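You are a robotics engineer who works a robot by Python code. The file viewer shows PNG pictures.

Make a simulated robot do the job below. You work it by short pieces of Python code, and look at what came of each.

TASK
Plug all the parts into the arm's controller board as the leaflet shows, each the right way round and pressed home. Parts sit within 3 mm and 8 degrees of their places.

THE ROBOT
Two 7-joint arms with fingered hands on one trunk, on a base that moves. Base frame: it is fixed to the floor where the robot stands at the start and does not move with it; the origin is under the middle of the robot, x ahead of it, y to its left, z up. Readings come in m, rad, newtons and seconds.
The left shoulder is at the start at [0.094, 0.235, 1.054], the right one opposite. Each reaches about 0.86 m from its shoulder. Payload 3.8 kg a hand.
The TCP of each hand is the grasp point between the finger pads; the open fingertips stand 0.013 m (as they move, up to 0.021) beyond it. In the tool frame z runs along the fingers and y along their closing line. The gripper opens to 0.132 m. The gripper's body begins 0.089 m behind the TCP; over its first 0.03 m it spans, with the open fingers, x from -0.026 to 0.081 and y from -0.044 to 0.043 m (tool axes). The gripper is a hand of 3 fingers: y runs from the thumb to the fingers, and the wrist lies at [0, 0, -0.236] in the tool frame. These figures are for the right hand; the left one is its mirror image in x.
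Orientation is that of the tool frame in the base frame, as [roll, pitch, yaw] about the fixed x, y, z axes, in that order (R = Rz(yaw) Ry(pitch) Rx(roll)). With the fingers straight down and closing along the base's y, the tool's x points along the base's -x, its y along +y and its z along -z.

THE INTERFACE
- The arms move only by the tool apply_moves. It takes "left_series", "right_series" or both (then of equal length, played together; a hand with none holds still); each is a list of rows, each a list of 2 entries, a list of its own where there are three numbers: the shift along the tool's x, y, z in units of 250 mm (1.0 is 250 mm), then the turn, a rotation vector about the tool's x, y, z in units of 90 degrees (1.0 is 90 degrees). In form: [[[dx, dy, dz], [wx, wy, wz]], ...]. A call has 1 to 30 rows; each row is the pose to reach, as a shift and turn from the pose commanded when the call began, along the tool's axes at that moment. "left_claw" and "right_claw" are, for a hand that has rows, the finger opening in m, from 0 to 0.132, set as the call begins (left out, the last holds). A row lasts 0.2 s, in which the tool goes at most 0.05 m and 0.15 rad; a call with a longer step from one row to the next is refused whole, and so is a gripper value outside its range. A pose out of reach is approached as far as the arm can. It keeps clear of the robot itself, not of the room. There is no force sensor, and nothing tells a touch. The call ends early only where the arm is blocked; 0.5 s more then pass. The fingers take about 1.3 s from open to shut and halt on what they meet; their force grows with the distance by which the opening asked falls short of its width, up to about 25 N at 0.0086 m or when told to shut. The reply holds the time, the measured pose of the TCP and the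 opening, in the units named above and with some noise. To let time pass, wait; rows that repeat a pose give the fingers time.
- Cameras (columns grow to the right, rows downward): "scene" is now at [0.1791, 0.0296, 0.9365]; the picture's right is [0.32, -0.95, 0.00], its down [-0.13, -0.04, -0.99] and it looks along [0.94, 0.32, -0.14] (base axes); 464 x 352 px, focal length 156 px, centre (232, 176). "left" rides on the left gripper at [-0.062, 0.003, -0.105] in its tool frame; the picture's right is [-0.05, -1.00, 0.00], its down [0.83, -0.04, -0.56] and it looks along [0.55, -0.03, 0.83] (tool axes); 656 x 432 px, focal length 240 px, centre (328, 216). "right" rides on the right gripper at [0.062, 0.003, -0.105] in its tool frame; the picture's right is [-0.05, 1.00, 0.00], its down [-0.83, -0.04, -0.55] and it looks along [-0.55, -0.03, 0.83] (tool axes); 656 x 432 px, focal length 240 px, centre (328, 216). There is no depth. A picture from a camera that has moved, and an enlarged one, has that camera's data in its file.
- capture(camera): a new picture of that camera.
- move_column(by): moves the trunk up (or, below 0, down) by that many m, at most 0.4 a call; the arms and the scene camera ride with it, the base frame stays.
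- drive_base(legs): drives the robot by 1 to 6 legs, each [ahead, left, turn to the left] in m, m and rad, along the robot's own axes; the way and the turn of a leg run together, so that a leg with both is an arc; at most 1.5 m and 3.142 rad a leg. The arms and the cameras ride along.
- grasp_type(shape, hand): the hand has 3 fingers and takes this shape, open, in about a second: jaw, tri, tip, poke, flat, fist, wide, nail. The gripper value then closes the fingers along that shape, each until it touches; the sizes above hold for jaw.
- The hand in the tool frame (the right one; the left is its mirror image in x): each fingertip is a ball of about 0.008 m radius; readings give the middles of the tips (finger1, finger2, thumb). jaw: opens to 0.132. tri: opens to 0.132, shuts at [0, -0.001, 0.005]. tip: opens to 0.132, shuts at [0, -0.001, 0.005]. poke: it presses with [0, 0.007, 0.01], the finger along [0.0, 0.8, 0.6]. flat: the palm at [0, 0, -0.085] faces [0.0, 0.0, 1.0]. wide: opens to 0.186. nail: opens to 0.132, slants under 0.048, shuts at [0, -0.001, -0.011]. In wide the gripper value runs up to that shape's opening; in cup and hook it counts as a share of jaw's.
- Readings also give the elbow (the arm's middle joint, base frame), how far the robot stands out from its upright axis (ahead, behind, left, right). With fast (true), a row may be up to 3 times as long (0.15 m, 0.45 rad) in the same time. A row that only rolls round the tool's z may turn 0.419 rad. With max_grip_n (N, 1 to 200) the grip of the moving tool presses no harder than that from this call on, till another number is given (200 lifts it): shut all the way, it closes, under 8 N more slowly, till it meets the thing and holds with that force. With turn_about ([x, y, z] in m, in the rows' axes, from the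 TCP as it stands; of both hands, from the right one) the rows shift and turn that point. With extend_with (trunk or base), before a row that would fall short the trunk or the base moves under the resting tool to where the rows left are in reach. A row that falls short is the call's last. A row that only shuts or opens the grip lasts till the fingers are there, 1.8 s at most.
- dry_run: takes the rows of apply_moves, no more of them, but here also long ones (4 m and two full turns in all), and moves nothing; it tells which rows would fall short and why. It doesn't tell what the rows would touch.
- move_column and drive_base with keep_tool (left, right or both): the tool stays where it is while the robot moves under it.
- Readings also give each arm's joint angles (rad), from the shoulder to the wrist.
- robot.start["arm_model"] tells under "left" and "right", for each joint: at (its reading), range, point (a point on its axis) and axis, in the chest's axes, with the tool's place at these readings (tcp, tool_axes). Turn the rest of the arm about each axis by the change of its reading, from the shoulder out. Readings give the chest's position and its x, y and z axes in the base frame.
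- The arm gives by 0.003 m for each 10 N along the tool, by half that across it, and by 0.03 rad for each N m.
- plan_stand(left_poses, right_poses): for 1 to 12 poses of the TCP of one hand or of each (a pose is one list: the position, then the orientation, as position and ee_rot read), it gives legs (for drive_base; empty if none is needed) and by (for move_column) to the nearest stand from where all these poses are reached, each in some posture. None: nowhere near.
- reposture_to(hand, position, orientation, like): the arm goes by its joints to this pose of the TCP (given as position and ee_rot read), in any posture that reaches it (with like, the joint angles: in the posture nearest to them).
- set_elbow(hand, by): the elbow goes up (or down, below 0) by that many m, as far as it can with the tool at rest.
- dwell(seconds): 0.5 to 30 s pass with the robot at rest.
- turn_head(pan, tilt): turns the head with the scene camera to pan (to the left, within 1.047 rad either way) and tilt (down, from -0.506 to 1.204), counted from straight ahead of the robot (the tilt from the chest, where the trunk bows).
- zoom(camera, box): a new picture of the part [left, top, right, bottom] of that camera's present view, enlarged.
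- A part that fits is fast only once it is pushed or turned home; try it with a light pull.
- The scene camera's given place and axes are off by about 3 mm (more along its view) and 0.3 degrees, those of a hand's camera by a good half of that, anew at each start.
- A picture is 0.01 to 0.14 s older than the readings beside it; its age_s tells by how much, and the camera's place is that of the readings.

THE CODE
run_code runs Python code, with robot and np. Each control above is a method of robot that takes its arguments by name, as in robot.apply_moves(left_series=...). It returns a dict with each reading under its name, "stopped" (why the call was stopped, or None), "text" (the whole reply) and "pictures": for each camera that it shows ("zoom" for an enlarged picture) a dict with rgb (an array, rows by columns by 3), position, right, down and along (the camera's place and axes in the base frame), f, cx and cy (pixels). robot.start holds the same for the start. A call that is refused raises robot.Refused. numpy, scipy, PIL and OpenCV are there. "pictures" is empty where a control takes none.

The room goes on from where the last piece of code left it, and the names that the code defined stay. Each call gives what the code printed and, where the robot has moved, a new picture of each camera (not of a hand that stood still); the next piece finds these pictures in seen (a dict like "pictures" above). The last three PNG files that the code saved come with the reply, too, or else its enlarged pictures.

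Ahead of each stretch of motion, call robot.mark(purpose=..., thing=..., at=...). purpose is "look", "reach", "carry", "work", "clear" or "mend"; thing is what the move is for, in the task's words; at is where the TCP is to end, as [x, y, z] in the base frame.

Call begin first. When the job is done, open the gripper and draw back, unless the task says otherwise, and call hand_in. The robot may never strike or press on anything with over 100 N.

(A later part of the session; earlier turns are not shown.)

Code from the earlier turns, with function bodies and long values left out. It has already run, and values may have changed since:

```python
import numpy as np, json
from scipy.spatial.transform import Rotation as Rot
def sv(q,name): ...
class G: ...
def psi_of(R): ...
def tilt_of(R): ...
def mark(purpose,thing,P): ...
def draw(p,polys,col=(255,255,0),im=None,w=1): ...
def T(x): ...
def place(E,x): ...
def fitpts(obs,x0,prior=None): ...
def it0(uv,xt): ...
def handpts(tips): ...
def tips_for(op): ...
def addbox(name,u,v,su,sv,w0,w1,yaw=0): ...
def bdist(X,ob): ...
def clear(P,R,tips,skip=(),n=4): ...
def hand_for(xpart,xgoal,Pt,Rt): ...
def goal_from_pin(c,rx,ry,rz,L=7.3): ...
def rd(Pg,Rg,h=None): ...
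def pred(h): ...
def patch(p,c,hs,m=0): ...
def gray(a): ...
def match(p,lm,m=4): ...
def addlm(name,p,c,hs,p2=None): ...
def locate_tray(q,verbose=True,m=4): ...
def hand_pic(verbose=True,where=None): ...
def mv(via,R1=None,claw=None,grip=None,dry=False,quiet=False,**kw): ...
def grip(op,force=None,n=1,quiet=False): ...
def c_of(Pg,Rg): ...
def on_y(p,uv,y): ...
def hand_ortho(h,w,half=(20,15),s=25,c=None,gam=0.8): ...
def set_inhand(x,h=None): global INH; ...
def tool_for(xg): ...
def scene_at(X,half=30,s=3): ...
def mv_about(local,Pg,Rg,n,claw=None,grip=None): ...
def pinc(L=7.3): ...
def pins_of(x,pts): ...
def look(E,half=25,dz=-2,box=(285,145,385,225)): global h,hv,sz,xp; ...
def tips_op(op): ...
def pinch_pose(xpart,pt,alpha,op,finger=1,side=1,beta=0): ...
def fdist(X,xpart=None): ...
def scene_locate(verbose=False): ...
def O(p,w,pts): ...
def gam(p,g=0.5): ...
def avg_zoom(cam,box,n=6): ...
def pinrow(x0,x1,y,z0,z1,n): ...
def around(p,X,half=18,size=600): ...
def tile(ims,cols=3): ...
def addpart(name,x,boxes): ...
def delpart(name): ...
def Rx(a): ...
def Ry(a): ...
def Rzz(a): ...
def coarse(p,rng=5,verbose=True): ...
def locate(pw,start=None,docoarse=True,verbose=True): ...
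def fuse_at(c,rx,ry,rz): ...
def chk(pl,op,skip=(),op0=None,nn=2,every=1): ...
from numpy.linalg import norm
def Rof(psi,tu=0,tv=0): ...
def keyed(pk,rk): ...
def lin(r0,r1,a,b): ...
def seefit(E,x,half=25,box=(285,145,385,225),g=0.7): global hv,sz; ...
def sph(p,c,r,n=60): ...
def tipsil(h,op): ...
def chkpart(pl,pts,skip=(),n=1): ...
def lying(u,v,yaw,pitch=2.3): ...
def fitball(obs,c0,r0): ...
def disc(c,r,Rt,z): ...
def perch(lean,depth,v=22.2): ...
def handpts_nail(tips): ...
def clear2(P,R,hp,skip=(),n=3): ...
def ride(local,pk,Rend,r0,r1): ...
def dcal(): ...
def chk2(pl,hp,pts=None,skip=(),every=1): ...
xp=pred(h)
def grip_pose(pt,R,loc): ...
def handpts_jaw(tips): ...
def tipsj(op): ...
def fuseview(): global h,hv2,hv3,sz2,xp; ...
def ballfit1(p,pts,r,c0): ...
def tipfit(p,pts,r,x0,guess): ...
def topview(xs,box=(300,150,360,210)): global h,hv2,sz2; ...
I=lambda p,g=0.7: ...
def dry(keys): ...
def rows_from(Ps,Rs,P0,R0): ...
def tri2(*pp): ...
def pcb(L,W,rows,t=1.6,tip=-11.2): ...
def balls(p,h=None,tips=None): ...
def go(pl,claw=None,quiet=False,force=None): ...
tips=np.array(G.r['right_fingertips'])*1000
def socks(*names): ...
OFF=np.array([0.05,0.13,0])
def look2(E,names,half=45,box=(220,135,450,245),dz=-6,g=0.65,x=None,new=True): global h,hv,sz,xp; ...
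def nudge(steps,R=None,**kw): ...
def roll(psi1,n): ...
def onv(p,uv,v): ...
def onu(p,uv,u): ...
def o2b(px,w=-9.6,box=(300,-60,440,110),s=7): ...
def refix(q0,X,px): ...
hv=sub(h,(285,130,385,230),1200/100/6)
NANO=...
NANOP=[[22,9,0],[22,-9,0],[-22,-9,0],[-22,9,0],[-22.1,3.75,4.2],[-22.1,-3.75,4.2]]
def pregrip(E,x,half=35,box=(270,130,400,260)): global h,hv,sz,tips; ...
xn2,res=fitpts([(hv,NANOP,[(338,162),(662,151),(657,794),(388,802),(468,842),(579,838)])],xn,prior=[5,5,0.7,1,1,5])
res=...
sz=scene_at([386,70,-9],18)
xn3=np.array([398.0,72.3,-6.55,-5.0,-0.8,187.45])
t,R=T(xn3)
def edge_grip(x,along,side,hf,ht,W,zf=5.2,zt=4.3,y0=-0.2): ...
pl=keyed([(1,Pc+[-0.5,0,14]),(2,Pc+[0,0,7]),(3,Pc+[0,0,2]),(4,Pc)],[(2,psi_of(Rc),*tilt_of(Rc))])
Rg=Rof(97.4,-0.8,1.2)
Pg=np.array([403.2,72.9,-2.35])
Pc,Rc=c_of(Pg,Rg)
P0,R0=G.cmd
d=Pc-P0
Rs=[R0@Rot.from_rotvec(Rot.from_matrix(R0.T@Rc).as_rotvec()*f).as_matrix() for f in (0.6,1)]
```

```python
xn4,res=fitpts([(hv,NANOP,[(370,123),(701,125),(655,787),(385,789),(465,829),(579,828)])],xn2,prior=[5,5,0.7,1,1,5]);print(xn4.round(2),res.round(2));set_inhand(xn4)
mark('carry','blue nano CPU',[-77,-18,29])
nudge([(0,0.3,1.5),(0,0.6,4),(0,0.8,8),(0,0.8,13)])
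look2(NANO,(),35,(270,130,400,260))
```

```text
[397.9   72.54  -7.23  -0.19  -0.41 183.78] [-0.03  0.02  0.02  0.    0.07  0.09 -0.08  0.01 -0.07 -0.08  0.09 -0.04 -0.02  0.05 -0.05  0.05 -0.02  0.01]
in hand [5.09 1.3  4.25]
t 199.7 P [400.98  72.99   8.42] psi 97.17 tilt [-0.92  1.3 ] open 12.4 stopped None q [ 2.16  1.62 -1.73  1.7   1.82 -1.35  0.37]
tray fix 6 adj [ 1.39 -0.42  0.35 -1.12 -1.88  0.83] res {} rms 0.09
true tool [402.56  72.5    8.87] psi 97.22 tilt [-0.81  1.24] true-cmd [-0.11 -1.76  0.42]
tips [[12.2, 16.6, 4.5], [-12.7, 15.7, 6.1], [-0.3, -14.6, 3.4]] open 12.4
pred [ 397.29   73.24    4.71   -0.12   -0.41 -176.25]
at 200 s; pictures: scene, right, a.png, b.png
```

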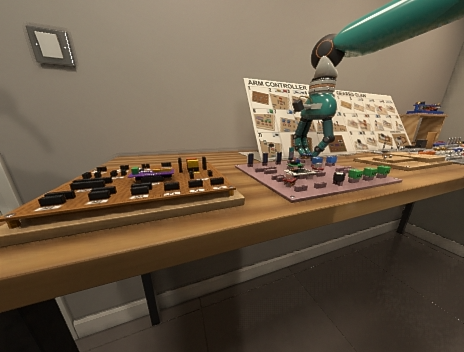

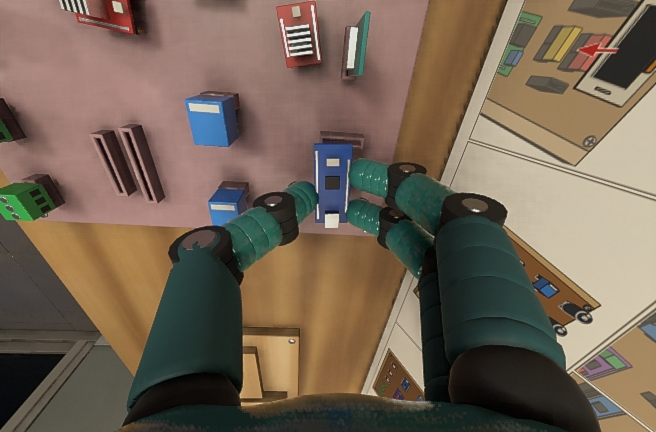

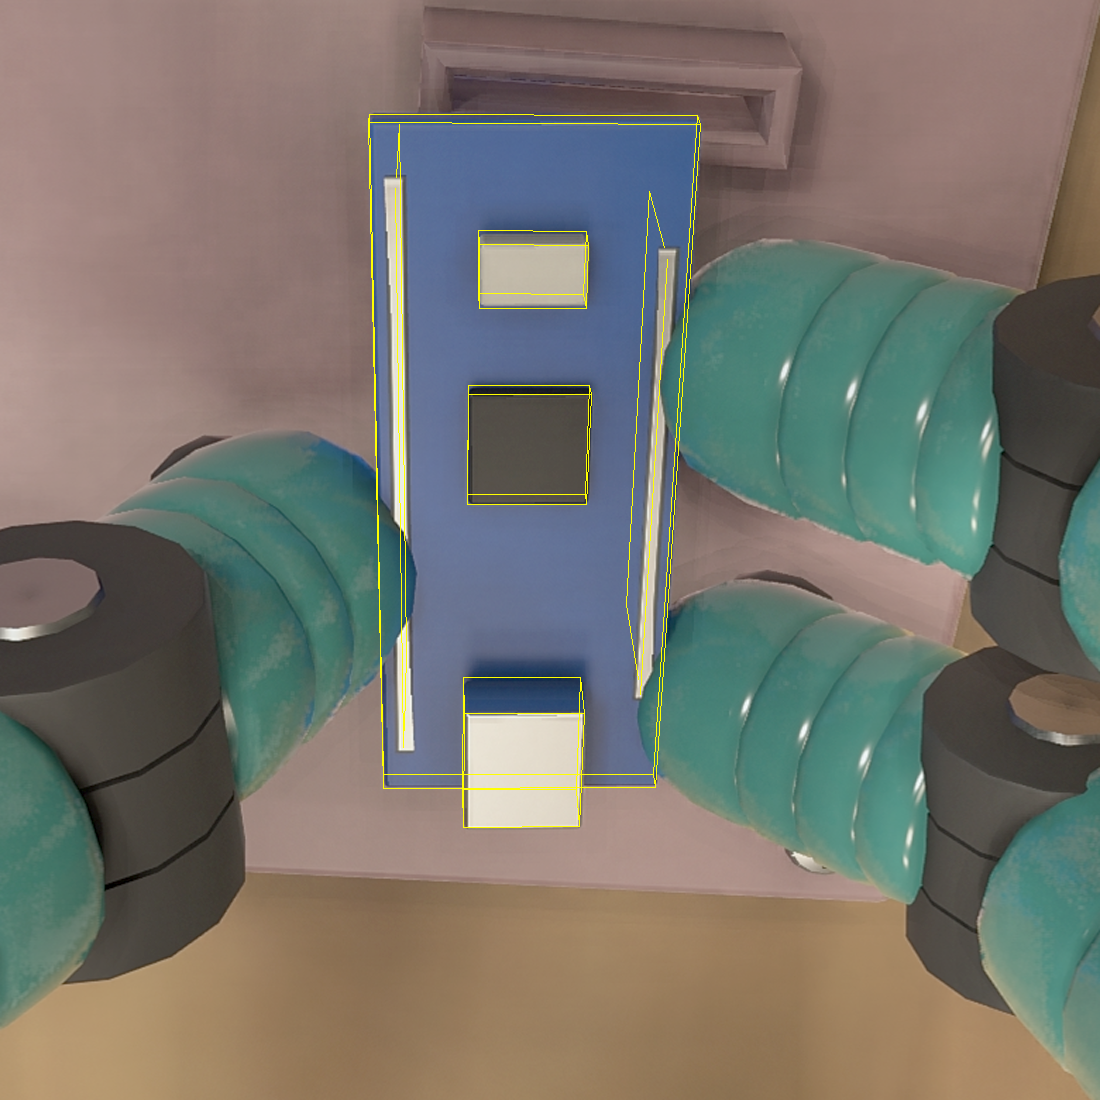

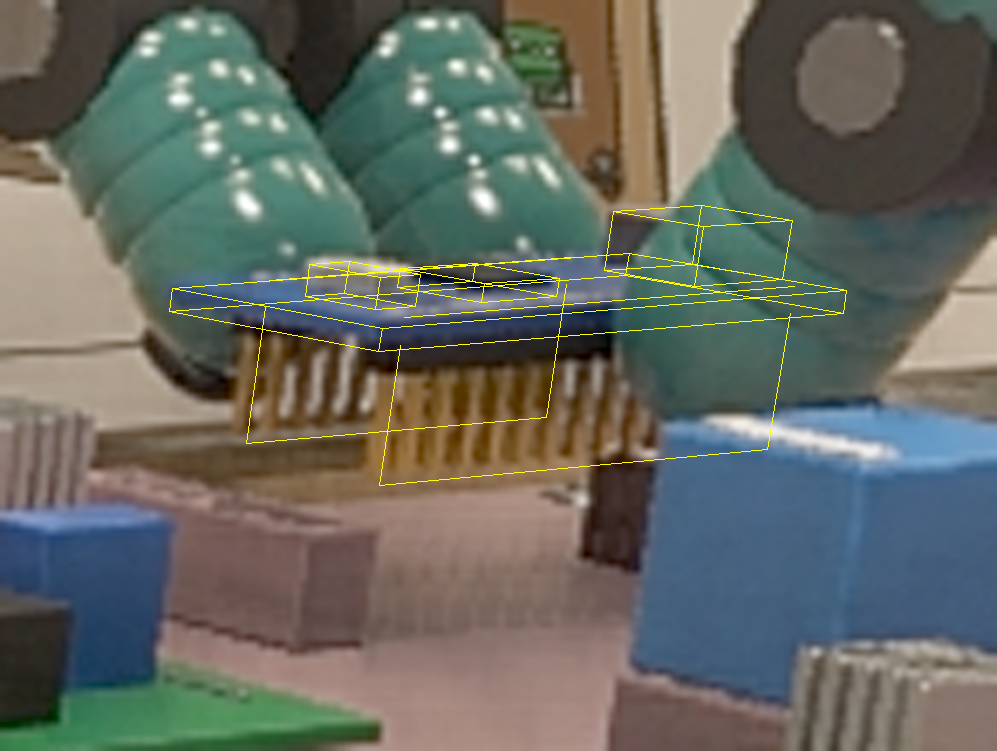

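```python
delpart('nano')
xg=np.r_[np.array([-72,-18,23.2])+OFF,0,0,0];Pg,Rg=tool_for(xg);print(Pg,psi_of(Rg),tilt_of(Rg))
Pc=Pg-[-0.1,-0.3,2.1];ps=psi_of(Rg)%360;P0=G.cmd[0]
pl=keyed([(1,P0+[0,0,7]),(2,P0+[-1,-3,20]),(4,[388,45,52]),(7,[325,0,58]),(20,[-37,-20,54]),(23,Pc+[2,0,17]),(26,Pc)],[(2,psi_of(G.cmd[1]),*tilt_of(G.cmd[1]))]+lin(2,25,[psi_of(G.cmd[1]),*tilt_of(G.cmd[1])],[ps,*tilt_of(Rg)]))
r=robot.dry_run(right_series=rows_from(*pl));print(r['text'])
NPA=[(x,y,z) for x,y,z in [(22,9,-1.6),(22,-9,-1.6),(-22,9,-1.6),(-22,-9,-1.6),(19,7.6,-11.2),(-19,7.6,-11.2),(15,-7.6,-11.2),(-15,-7.6,-11.2),(0,0,-11.2)]]
chk2(pl,handpts_jaw(tips),NPA,every=3)
assert 'every row' in r['text']
mark('carry','blue nano CPU',Pg);go(pl)
look2(NANO,('sCPa','sCPb'),35,(280,125,380,235))
```

```text
[-77.1364 -16.7941  27.4047] 273.4742836278724 [ 0.3182 -1.1712]
rows 26 max step 32.2 mm 0.140 rad
every row is in reach
right fingertips at the last pose, as now bent (base frame): [[0.653, 0.493, 0.868], [0.658, 0.517, 0.866], [0.687, 0.501, 0.868]]
0 [402.6  72.5  15.9] [(12.9, 'hSL', 'f1n'), (12.9, 'hSR', 'f2n')] (10.2, 'hSL')
3 [387.9  43.2  52.4] [(25.9, 'radio', 'f1n'), (34.2, 'rel1', 'thn')] (31.1, 'rel0')
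6 [324.9  -1.8  58.4] [(39.2, 'buck.2', 'f2n'), (41.5, 'drv1.1', 'thn')] (40.8, 'buck.2')
9 [243.3 -10.4  58.2] [(49.0, 'disp', 'thn'), (52.2, 'h2', 'f2n')] (48.0, 'disp')
12 [148.4 -16.5  57.7] [(41.8, 'sdispR', 'f2d'), (46.2, 'board', 'f2n')] (50.0, 'board')
15 [ 55.8 -20.1  56.7] [(23.7, 'pur.2', 'f2n'), (28.4, 'pur.0', 'f2n')] (24.6, 'yellow')
18 [-18.9 -21.7  55.1] [(20.8, 'pur.1', 'thn'), (26.9, 'pur.2', 'thn')] (18.5, 'pur.1')
21 [-68.3 -19.2  47.7] [(23.6, 'sCPb', 'f2n'), (25.4, 'sCPa', 'thn')] (23.7, 'sCPb')
24 [-76.9 -18.3  29.1] [(8.4, 'sCPb', 'f2'), (8.7, 'sCPa', 'th')] (5.2, 'sCPa')
25 [-77.1 -18.3  25.7] [(5.3, 'sCPb', 'f2'), (5.4, 'sCPa', 'th')] (1.8, 'sCPa')
t 205.3 P [-77.18 -16.99  28.12] psi 273.27 tilt [ 0.13 -1.29] open 12.4 stopped None q [ 2.28  0.51 -1.44  1.6   1.82 -1.48 -1.63]
board fix nh 1534 dpos [-0.68 -0.53 -0.46] drot [ 1.4 -0.1  1.5]
true tool [-77.83 -17.46  27.64] psi 273.35 tilt [ 0.14 -1.21] true-cmd [-0.8  -0.96  2.34]
tips [[12.2, 16.6, 4.5], [-12.7, 15.7, 6.1], [-0.3, -14.6, 3.4]] open 12.4
pred [-72.66 -18.55  23.42  -0.04   0.17  -0.12]
at 205 s; pictures: scene, right, a.png, b.png
```

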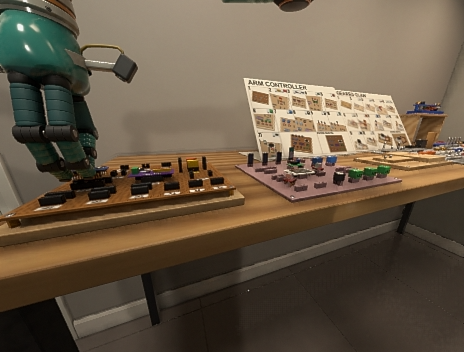

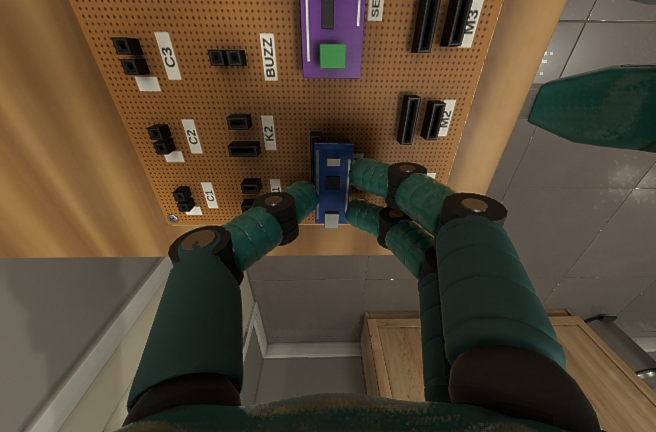

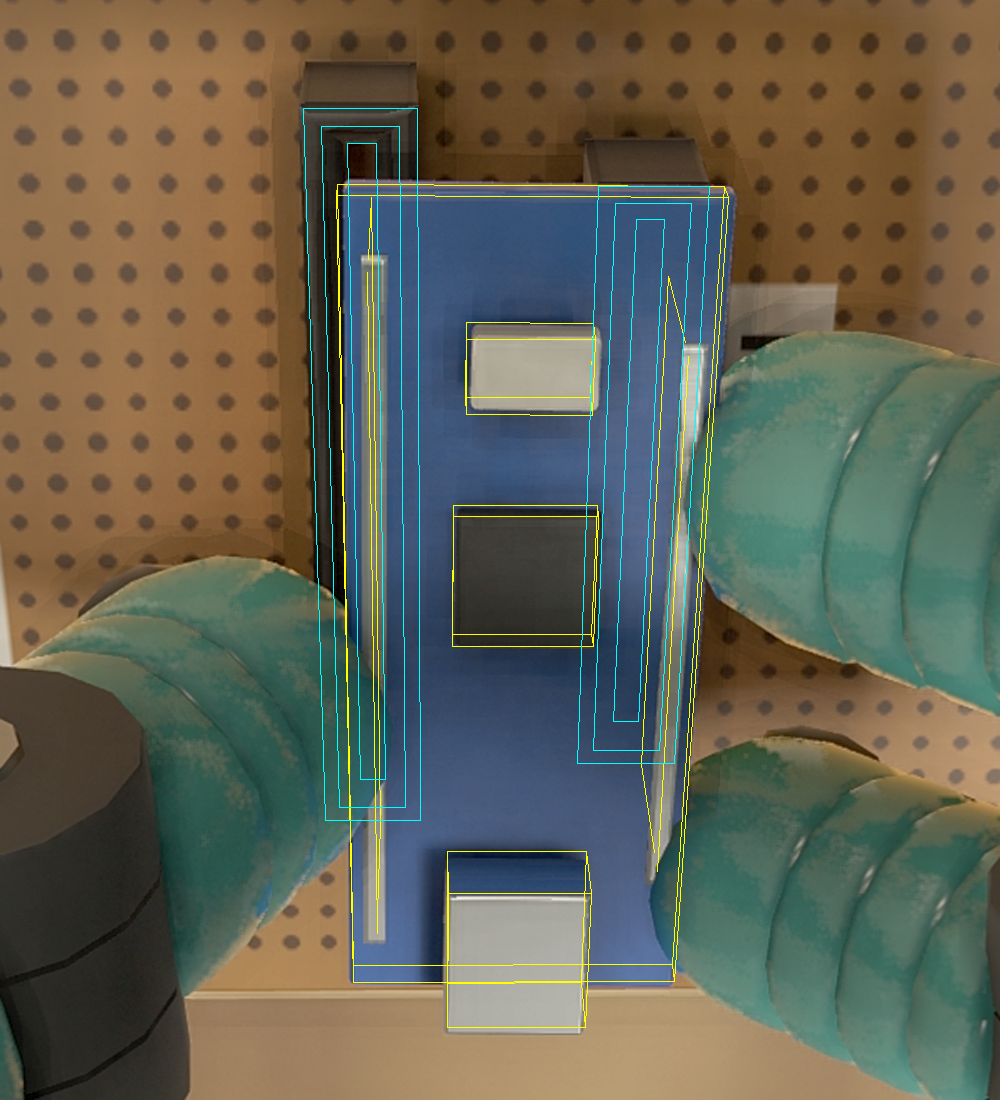

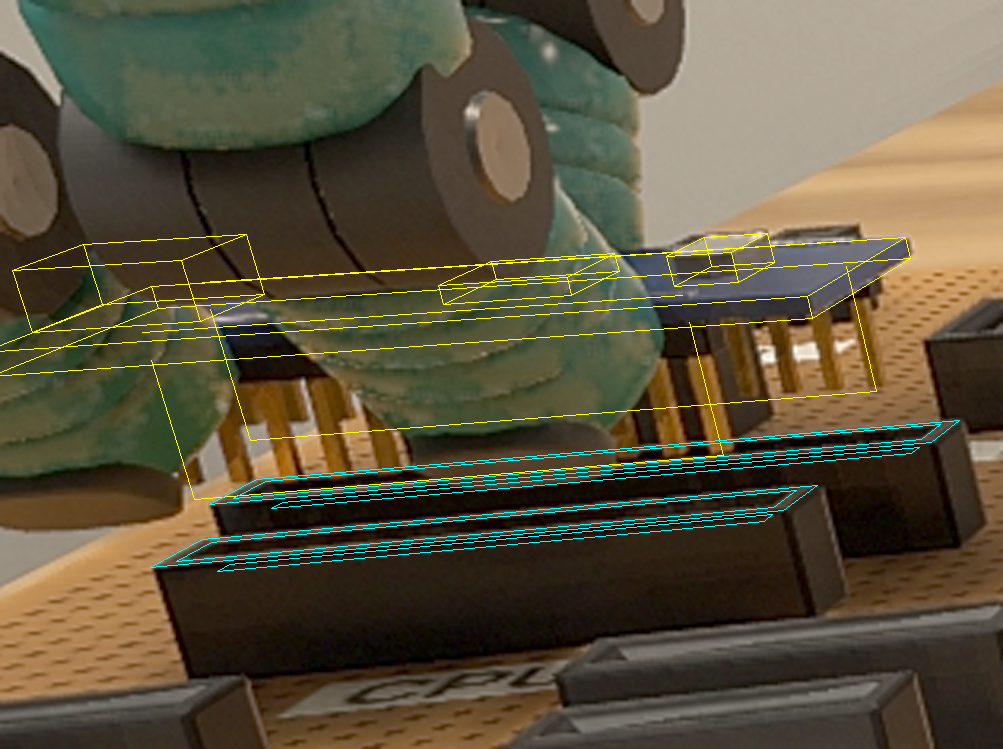

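```python
x1,res=fitpts([(hv,NANOP,[(343,192),(736,196),(675,987),(350,984),(446,1034),(582,1034)])],xp,prior=[1,1,0.3,0.7,0.7,5]);print(x1.round(2),res.round(2));set_inhand(x1)
def seat(xg,steps=(0.35,0.75,1.0),gain=0.75,turn=True):
    "bring the held part from its predicted pose to xg; lateral error is taken out in the first row"
    Pg,Rg=tool_for(xg);Pc,Rc=c_of(Pg,Rg);d=Pc-G.cmd[0];print('move',d.round(2),'turn %.2f'%np.degrees(norm(Rot.from_matrix(G.cmd[1].T@Rc).as_rotvec())))
    return nudge([(d[0]*gain,d[1]*gain,d[2]*f) for f in steps],R=Rc if turn else None)
mark('carry','blue nano CPU',tool_for([-71.97,-17.95,19.5,0,0,0])[0])
seat([-71.97,-17.95,19.3,0,0,0])
look2(NANO,('sCPa','sCPb'),35,(280,125,380,235))
```

```text
[-72.59 -18.63  23.67  -0.12   0.87  -0.71] [ 0.01  0.   -0.03  0.11 -0.09  0.02  0.04  0.07 -0.02 -0.14  0.09 -0.1   0.01 -0.01  0.12 -0.02  0.15 -0.02]
in hand [5.16 1.39 4.01]
move [ 0.54  0.6  -4.45] turn 1.13
t 206.4 P [-77.22 -15.57  23.02] psi 274.06 tilt [ 0.76 -1.01] open 12.4 stopped None q [ 2.28  0.5  -1.45  1.6   1.81 -1.48 -1.64]
board fix nh 1502 dpos [ 0.14 -1.07  0.59] drot [ 1.9 -0.3  1.6]
true tool [-77.04 -16.53  23.58] psi 274.15 tilt [ 0.78 -0.9 ] true-cmd [-0.42 -0.49  2.72]
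tips [[12.2, 16.6, 4.5], [-12.7, 15.7, 6.1], [-0.3, -14.6, 3.4]] open 12.4
pred [-71.74 -17.61  19.66   0.19   0.25   0.1 ]
at 206 s; pictures: scene, right, a.png, b.png
```

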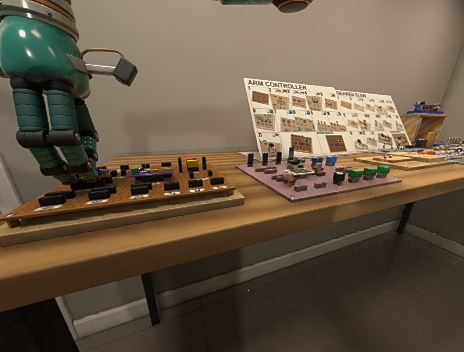

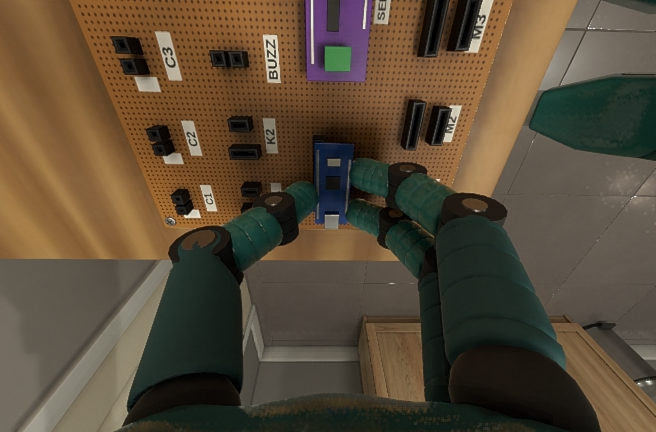

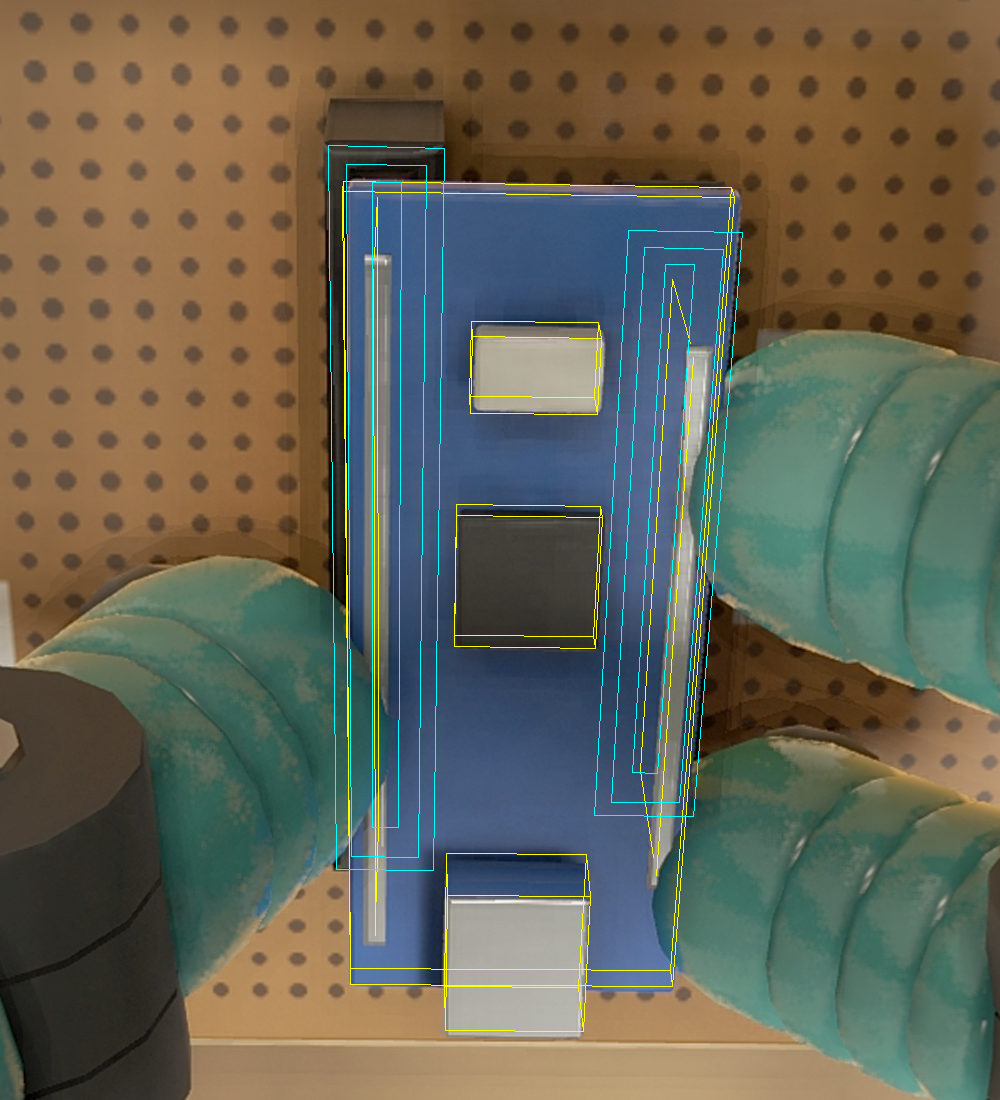

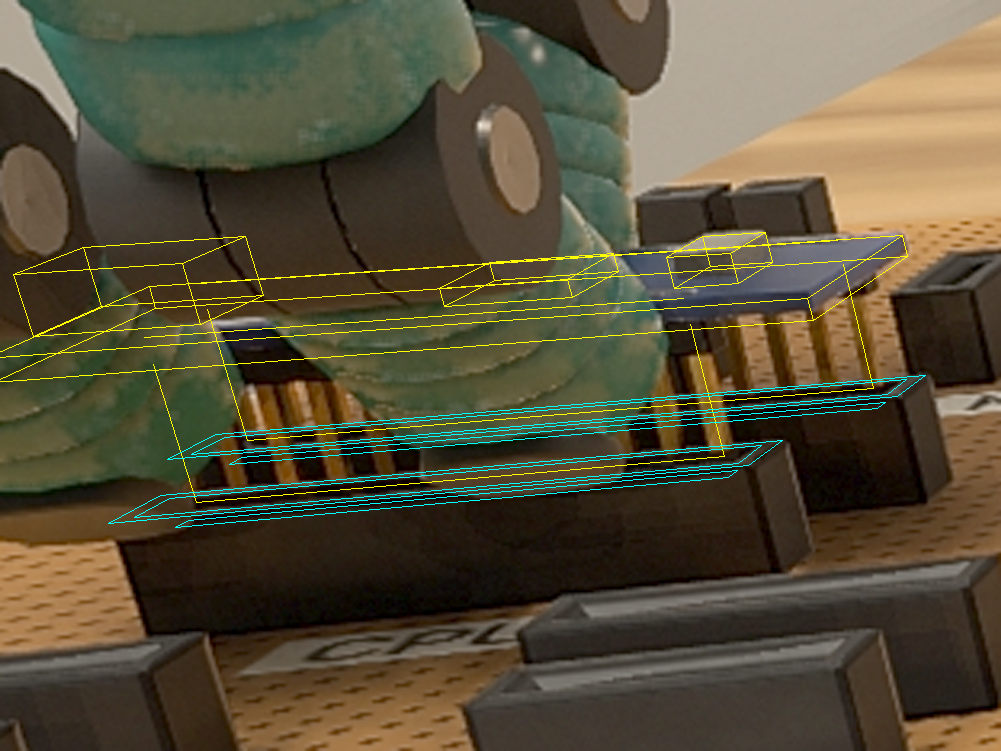

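```python
mark('clear','blue nano CPU',[-64,-18.2,45])
nudge([(0,-0.1,-0.2),(0,-0.1,0.3),(0,-0.3,6),(4,-0.8,16),(11,-1.3,22)],claw=30,force=200)
look2(NANO,('sCPa','sCPb'),35,(280,125,380,235),x=[-71.97,-17.95,20,0,0,0])
```

```text
t 208.6 P [-64.87 -15.96  46.12] psi 274.06 tilt [ 0.7 -0.9] open 28.9 stopped None q [ 2.3   0.55 -1.42  1.63  1.84 -1.52 -1.64]
board fix nh 1762 dpos [-0.52 -1.29 -0.34] drot [ 0.8 -0.8  1.9]
true tool [-65.3  -17.29  45.73] psi 274.17 tilt [ 0.74 -0.86] true-cmd [0.33 0.06 2.87]
tips [[11.8, 22.8, 5.1], [-12.4, 22.9, 4.8], [0.0, -23.8, 5.1]] open 28.9
pred [-71.97 -17.95  20.     0.     0.     0.  ]
at 209 s; pictures: scene, right, a.png, b.png
```

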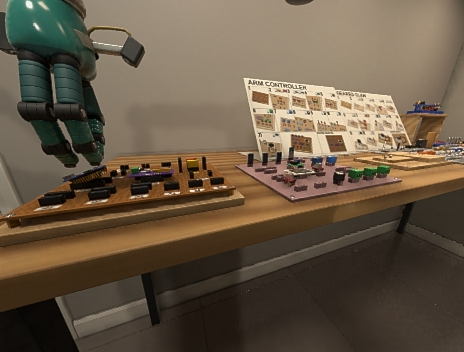

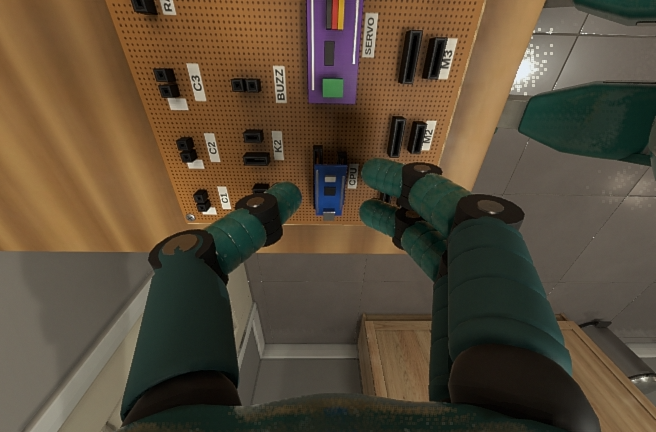

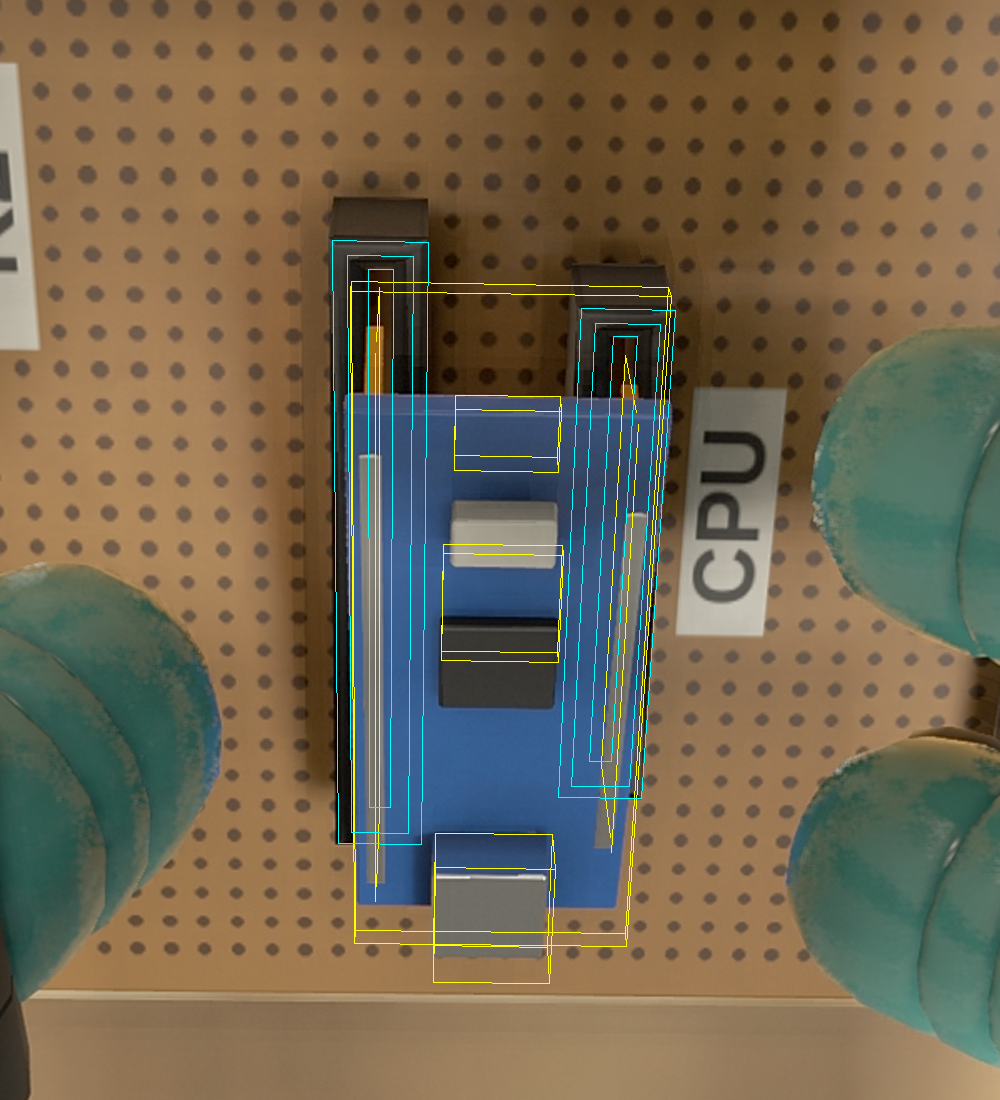

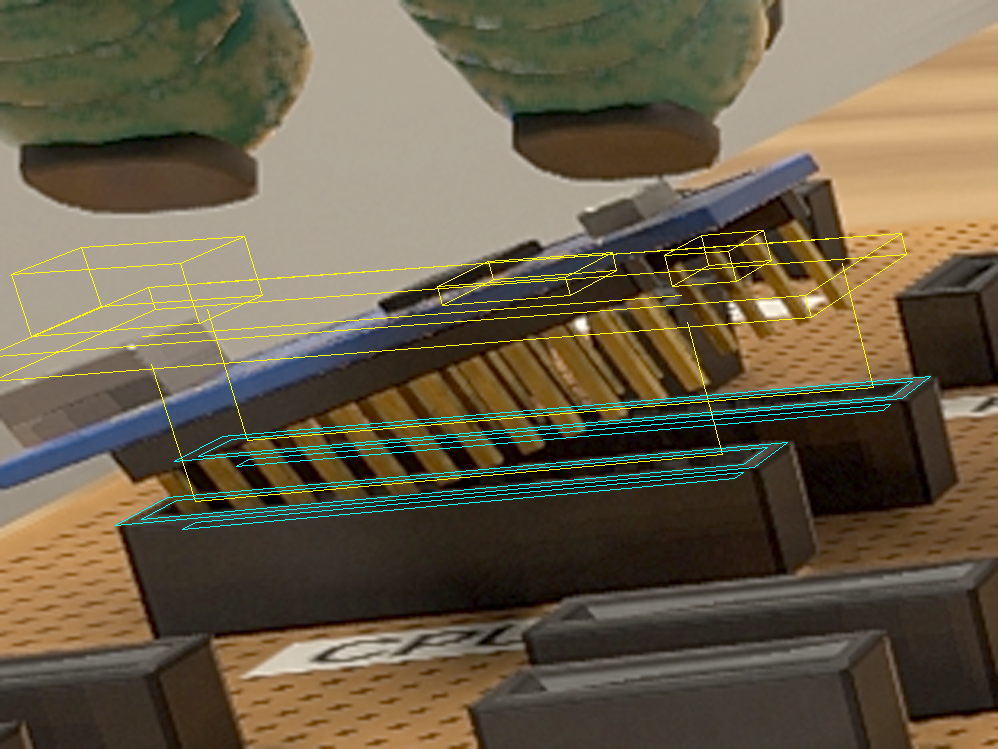

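```python
x1,res=fitpts([(hv,NANOP,[(343,411),(671,416),(616,909),(358,903),(434,955),(546,957)]),(sz,[[22,9,0],[22,-9,0],[14.5,-7.6,-11.2]],[(810,154),(707,207),(698,390)])],[-75.5,-18,19.5,0,-19,0],prior=[50]*6);print(x1.round(2),res.round(2))
print(pins_of(x1,[(0,7.6,-11.2),(0,-7.6,-11.2),(22,0,0),(-19,7.6,-11.2),(19.4,0,0)]).round(1).tolist())
Rg=Rof(270,0,0);d=np.array([0.0,-0.5,2.4])
pl=keyed([(2,np.array([-68,-18.2,48.5])-d),(3,np.array([-69,-18.2,48])-d),(4,np.array([-69,-18.2,46])-d)],[(3,269.9,0,0)])
mark('work','blue nano CPU',[-64.3,-18.2,25.3]);go(pl,claw=1)
look2(NANO,('sCPa','sCPb'),35,(280,125,380,235),x=x1)
```

```text
[-75.23 -17.83  19.3   -0.84 -19.13   0.41] [ 0.   -0.05  0.01  0.03  0.17 -0.01  0.05  0.1  -0.03  0.01 -0.18  0.    0.01  0.04 -0.14 -0.01  0.18  0.    0.    0.   -0.   -0.   -0.    0.  ]
[[-71.6, -10.4, 8.6], [-71.5, -25.6, 8.8], [-54.4, -17.7, 26.5], [-89.5, -10.5, 2.4], [-56.9, -17.7, 25.7]]
rows 4 max step 2.2 mm 0.038 rad
t 209.9 P [-69.81 -17.33  45.72] psi 269.95 tilt [-0.17 -0.26] open 0.1 stopped None q [ 2.3   0.55 -1.42  1.64  1.83 -1.5  -1.56]
board fix nh 1768 dpos [ 1.09 -0.82  0.22] drot [ 0.6 -0.4  0.8]
true tool [-68.68 -18.14  45.91] psi 269.99 tilt [-0.15 -0.23] true-cmd [ 0.32 -0.44  2.31]
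tips [[11.5, 8.8, 6.2], [-11.3, 10.3, 4.9], [-0.3, -6.9, 4.8]] open 0.1
pred [-75.23 -17.83  19.3   -0.84 -19.13   0.41]
at 210 s; pictures: scene, right, a.png, b.png
```

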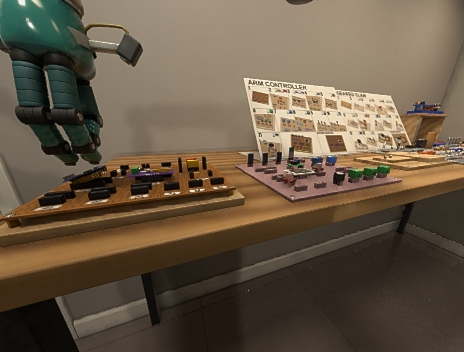

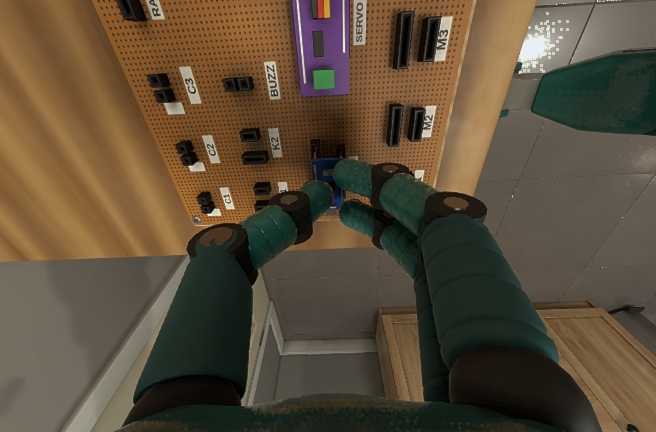

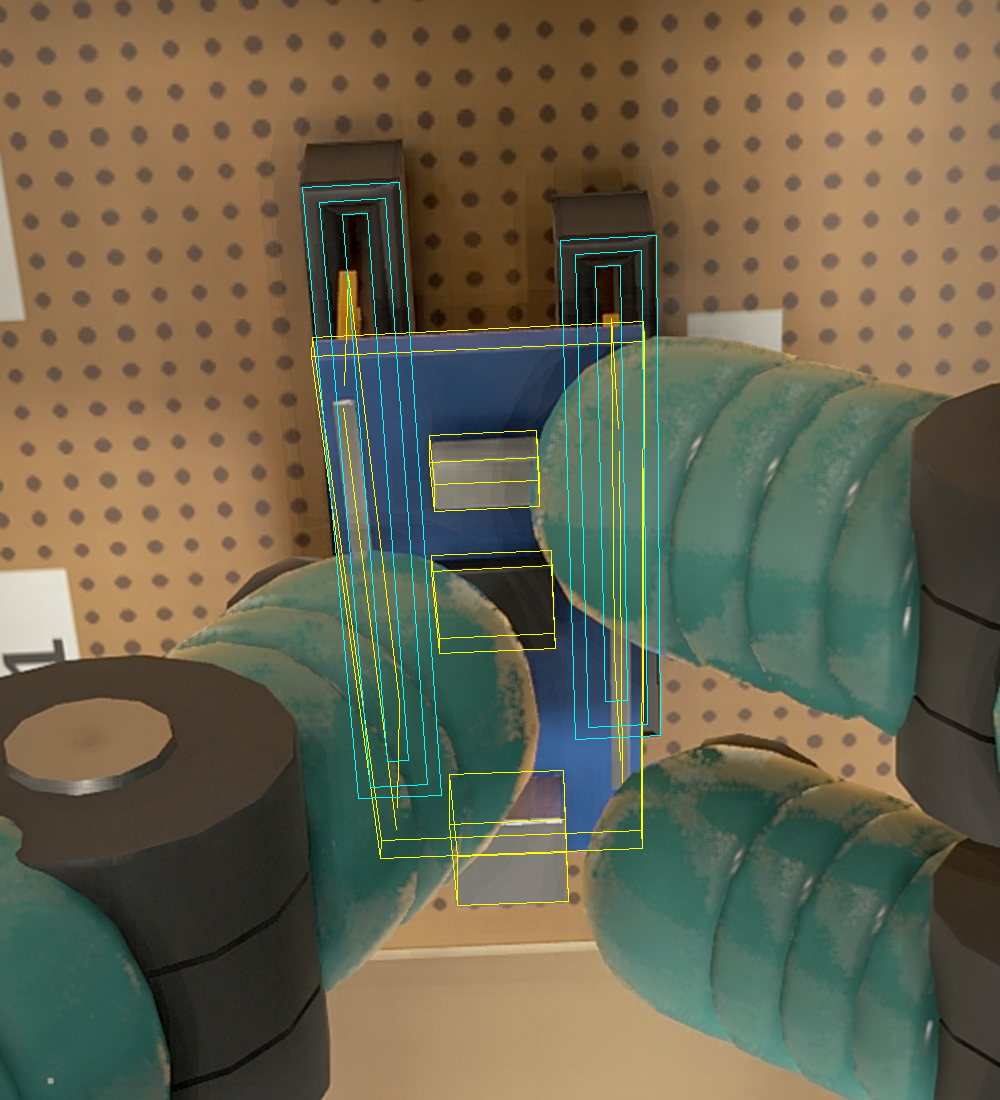

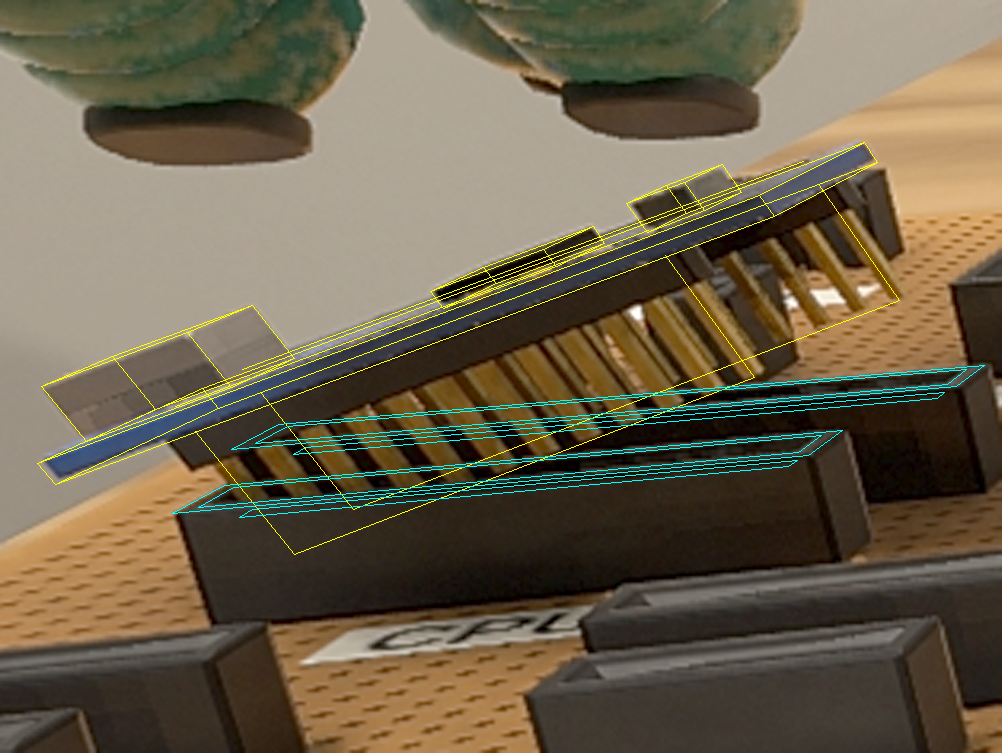

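```python
P0,R0=G.cmd;d=np.array([0.3,-0.5,2.4])
way=[(-69,-18.2,44.5),(-69,-18.2,42.5),(-69,-18.2,40),(-67.6,-18.2,37.6),(-66,-18.2,35.2),(-64.4,-18.2,32.6)]
go((np.array(way)-d,[R0]*len(way),P0,R0))
look2(NANO,('sCPa','sCPb'),35,(280,125,380,235),x=[-71.97,-17.95,20,0,0,0])
```

```text
t 211.5 P [-66.16 -16.7   33.42] psi 269.95 tilt [-0.17 -0.26] open 0.1 stopped None q [ 2.29  0.56 -1.44  1.66  1.82 -1.47 -1.56]
board fix nh 1701 dpos [ 0.92 -1.07  0.1 ] drot [ 0.5 -0.   0.7]
true tool [-65.24 -17.76  33.52] psi 269.99 tilt [-0.17 -0.23] true-cmd [-0.54 -0.06  3.32]
tips [[12.2, 1.5, 4.2], [-11.7, 3.0, 2.8], [-0.1, -1.5, 2.4]] open 0.1
pred [-71.97 -17.95  20.     0.     0.     0.  ]
at 212 s; pictures: scene, right, a.png, b.png
```

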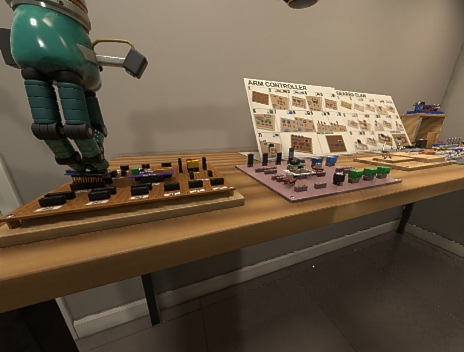

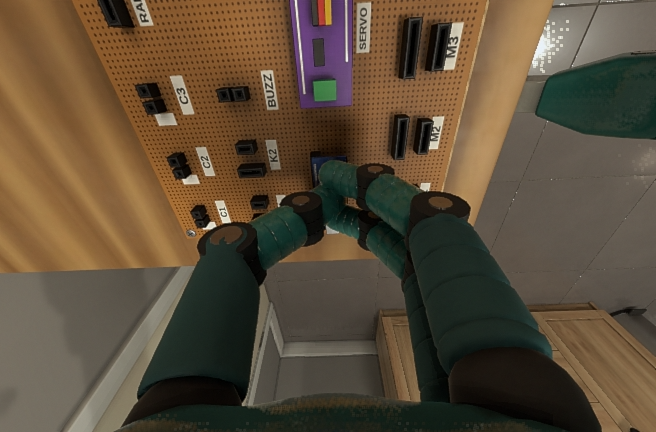

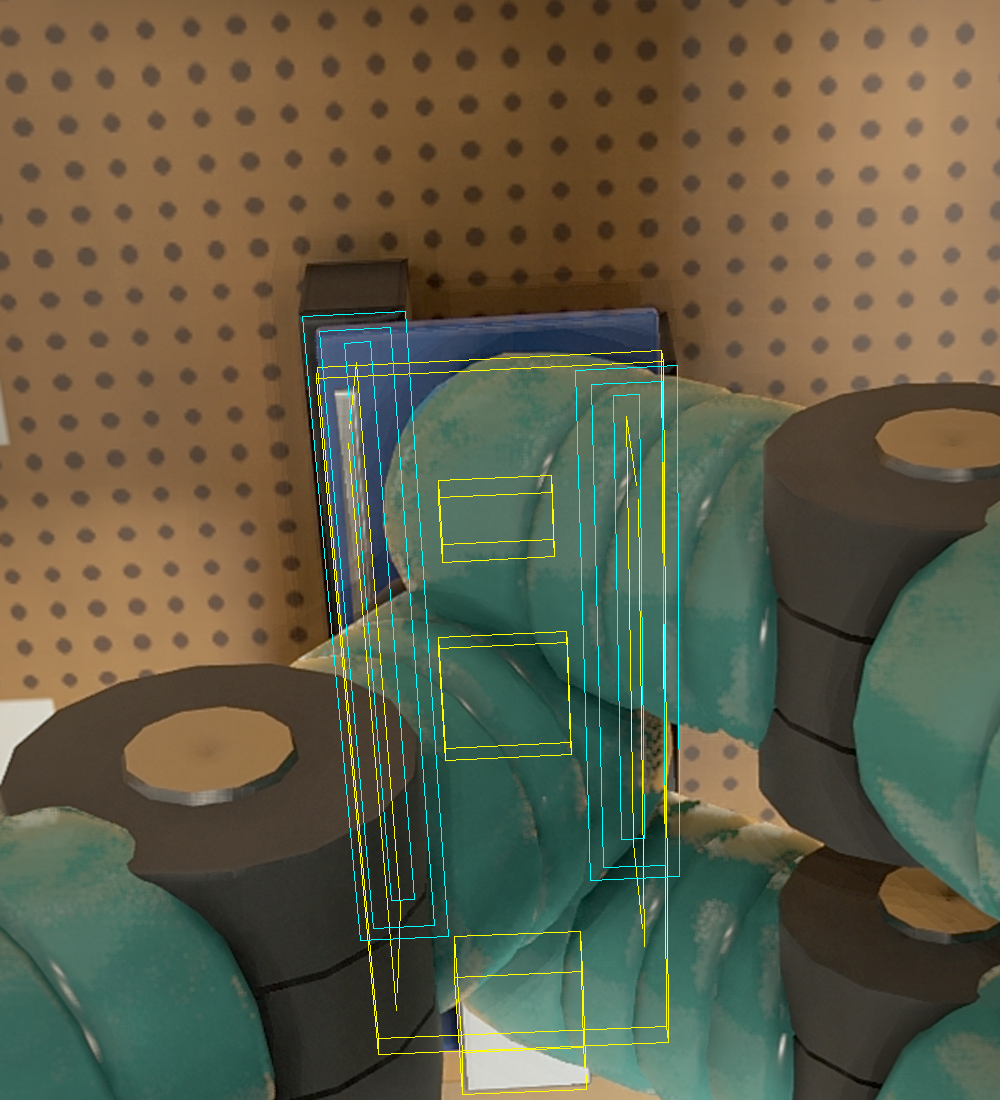

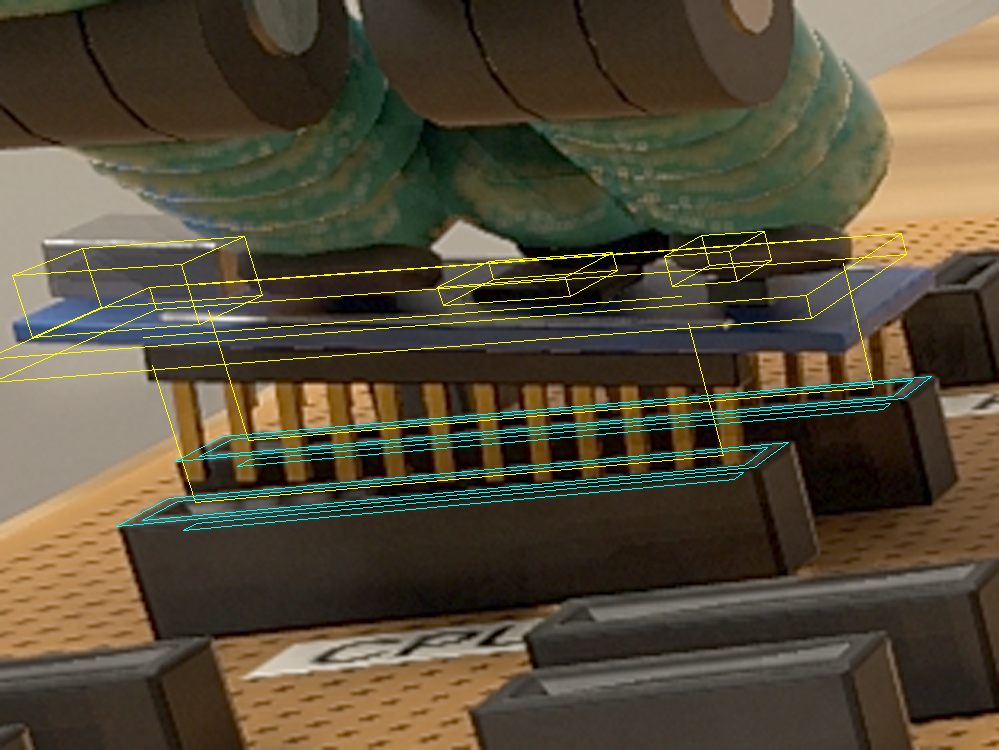

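```python
loc=np.array([-11.7,2,12.9]);P0,R0=G.cmd;C0=P0+R0@loc;print(C0)
pl=ride(loc,[(1,C0+[-0.5,0,-1]),(2,C0+[-1,0,-3]),(3,C0+[-1,0,-6]),(4,C0+[-1,0,-9.5]),(5,C0+[-1,0,-13]),(6,C0+[-1,0,-15.8])],Rof(269.9,5,0),0,2)
go(pl)
look2(NANO,('sCPa','sCPb'),35,(280,125,380,235),x=[-71.97,-17.95,12.4,0,0,0])
```

```text
[-76.4035 -19.6796  17.3   ]
rows 6 max step 3.5 mm 0.044 rad
t 213.1 P [-67.86 -15.67  24.72] psi 269.84 tilt [4.58 0.13] open 0.1 stopped None q [ 2.3   0.49 -1.47  1.6   1.81 -1.52 -1.56]
board fix nh 1668 dpos [-0.03 -1.72  0.79] drot [ 2.  -0.2  1.2]
true tool [-67.88 -17.24  25.5 ] psi 269.91 tilt [4.59 0.25] true-cmd [-1.01  0.46 10.13]
tips [[11.5, 0.3, 2.3], [-11.7, 3.0, 2.8], [0.3, 0.3, 0.8]] open 0.1
pred [-71.97 -17.95  12.4    0.     0.     0.  ]
at 213 s; pictures: scene, right, a.png, b.png
```

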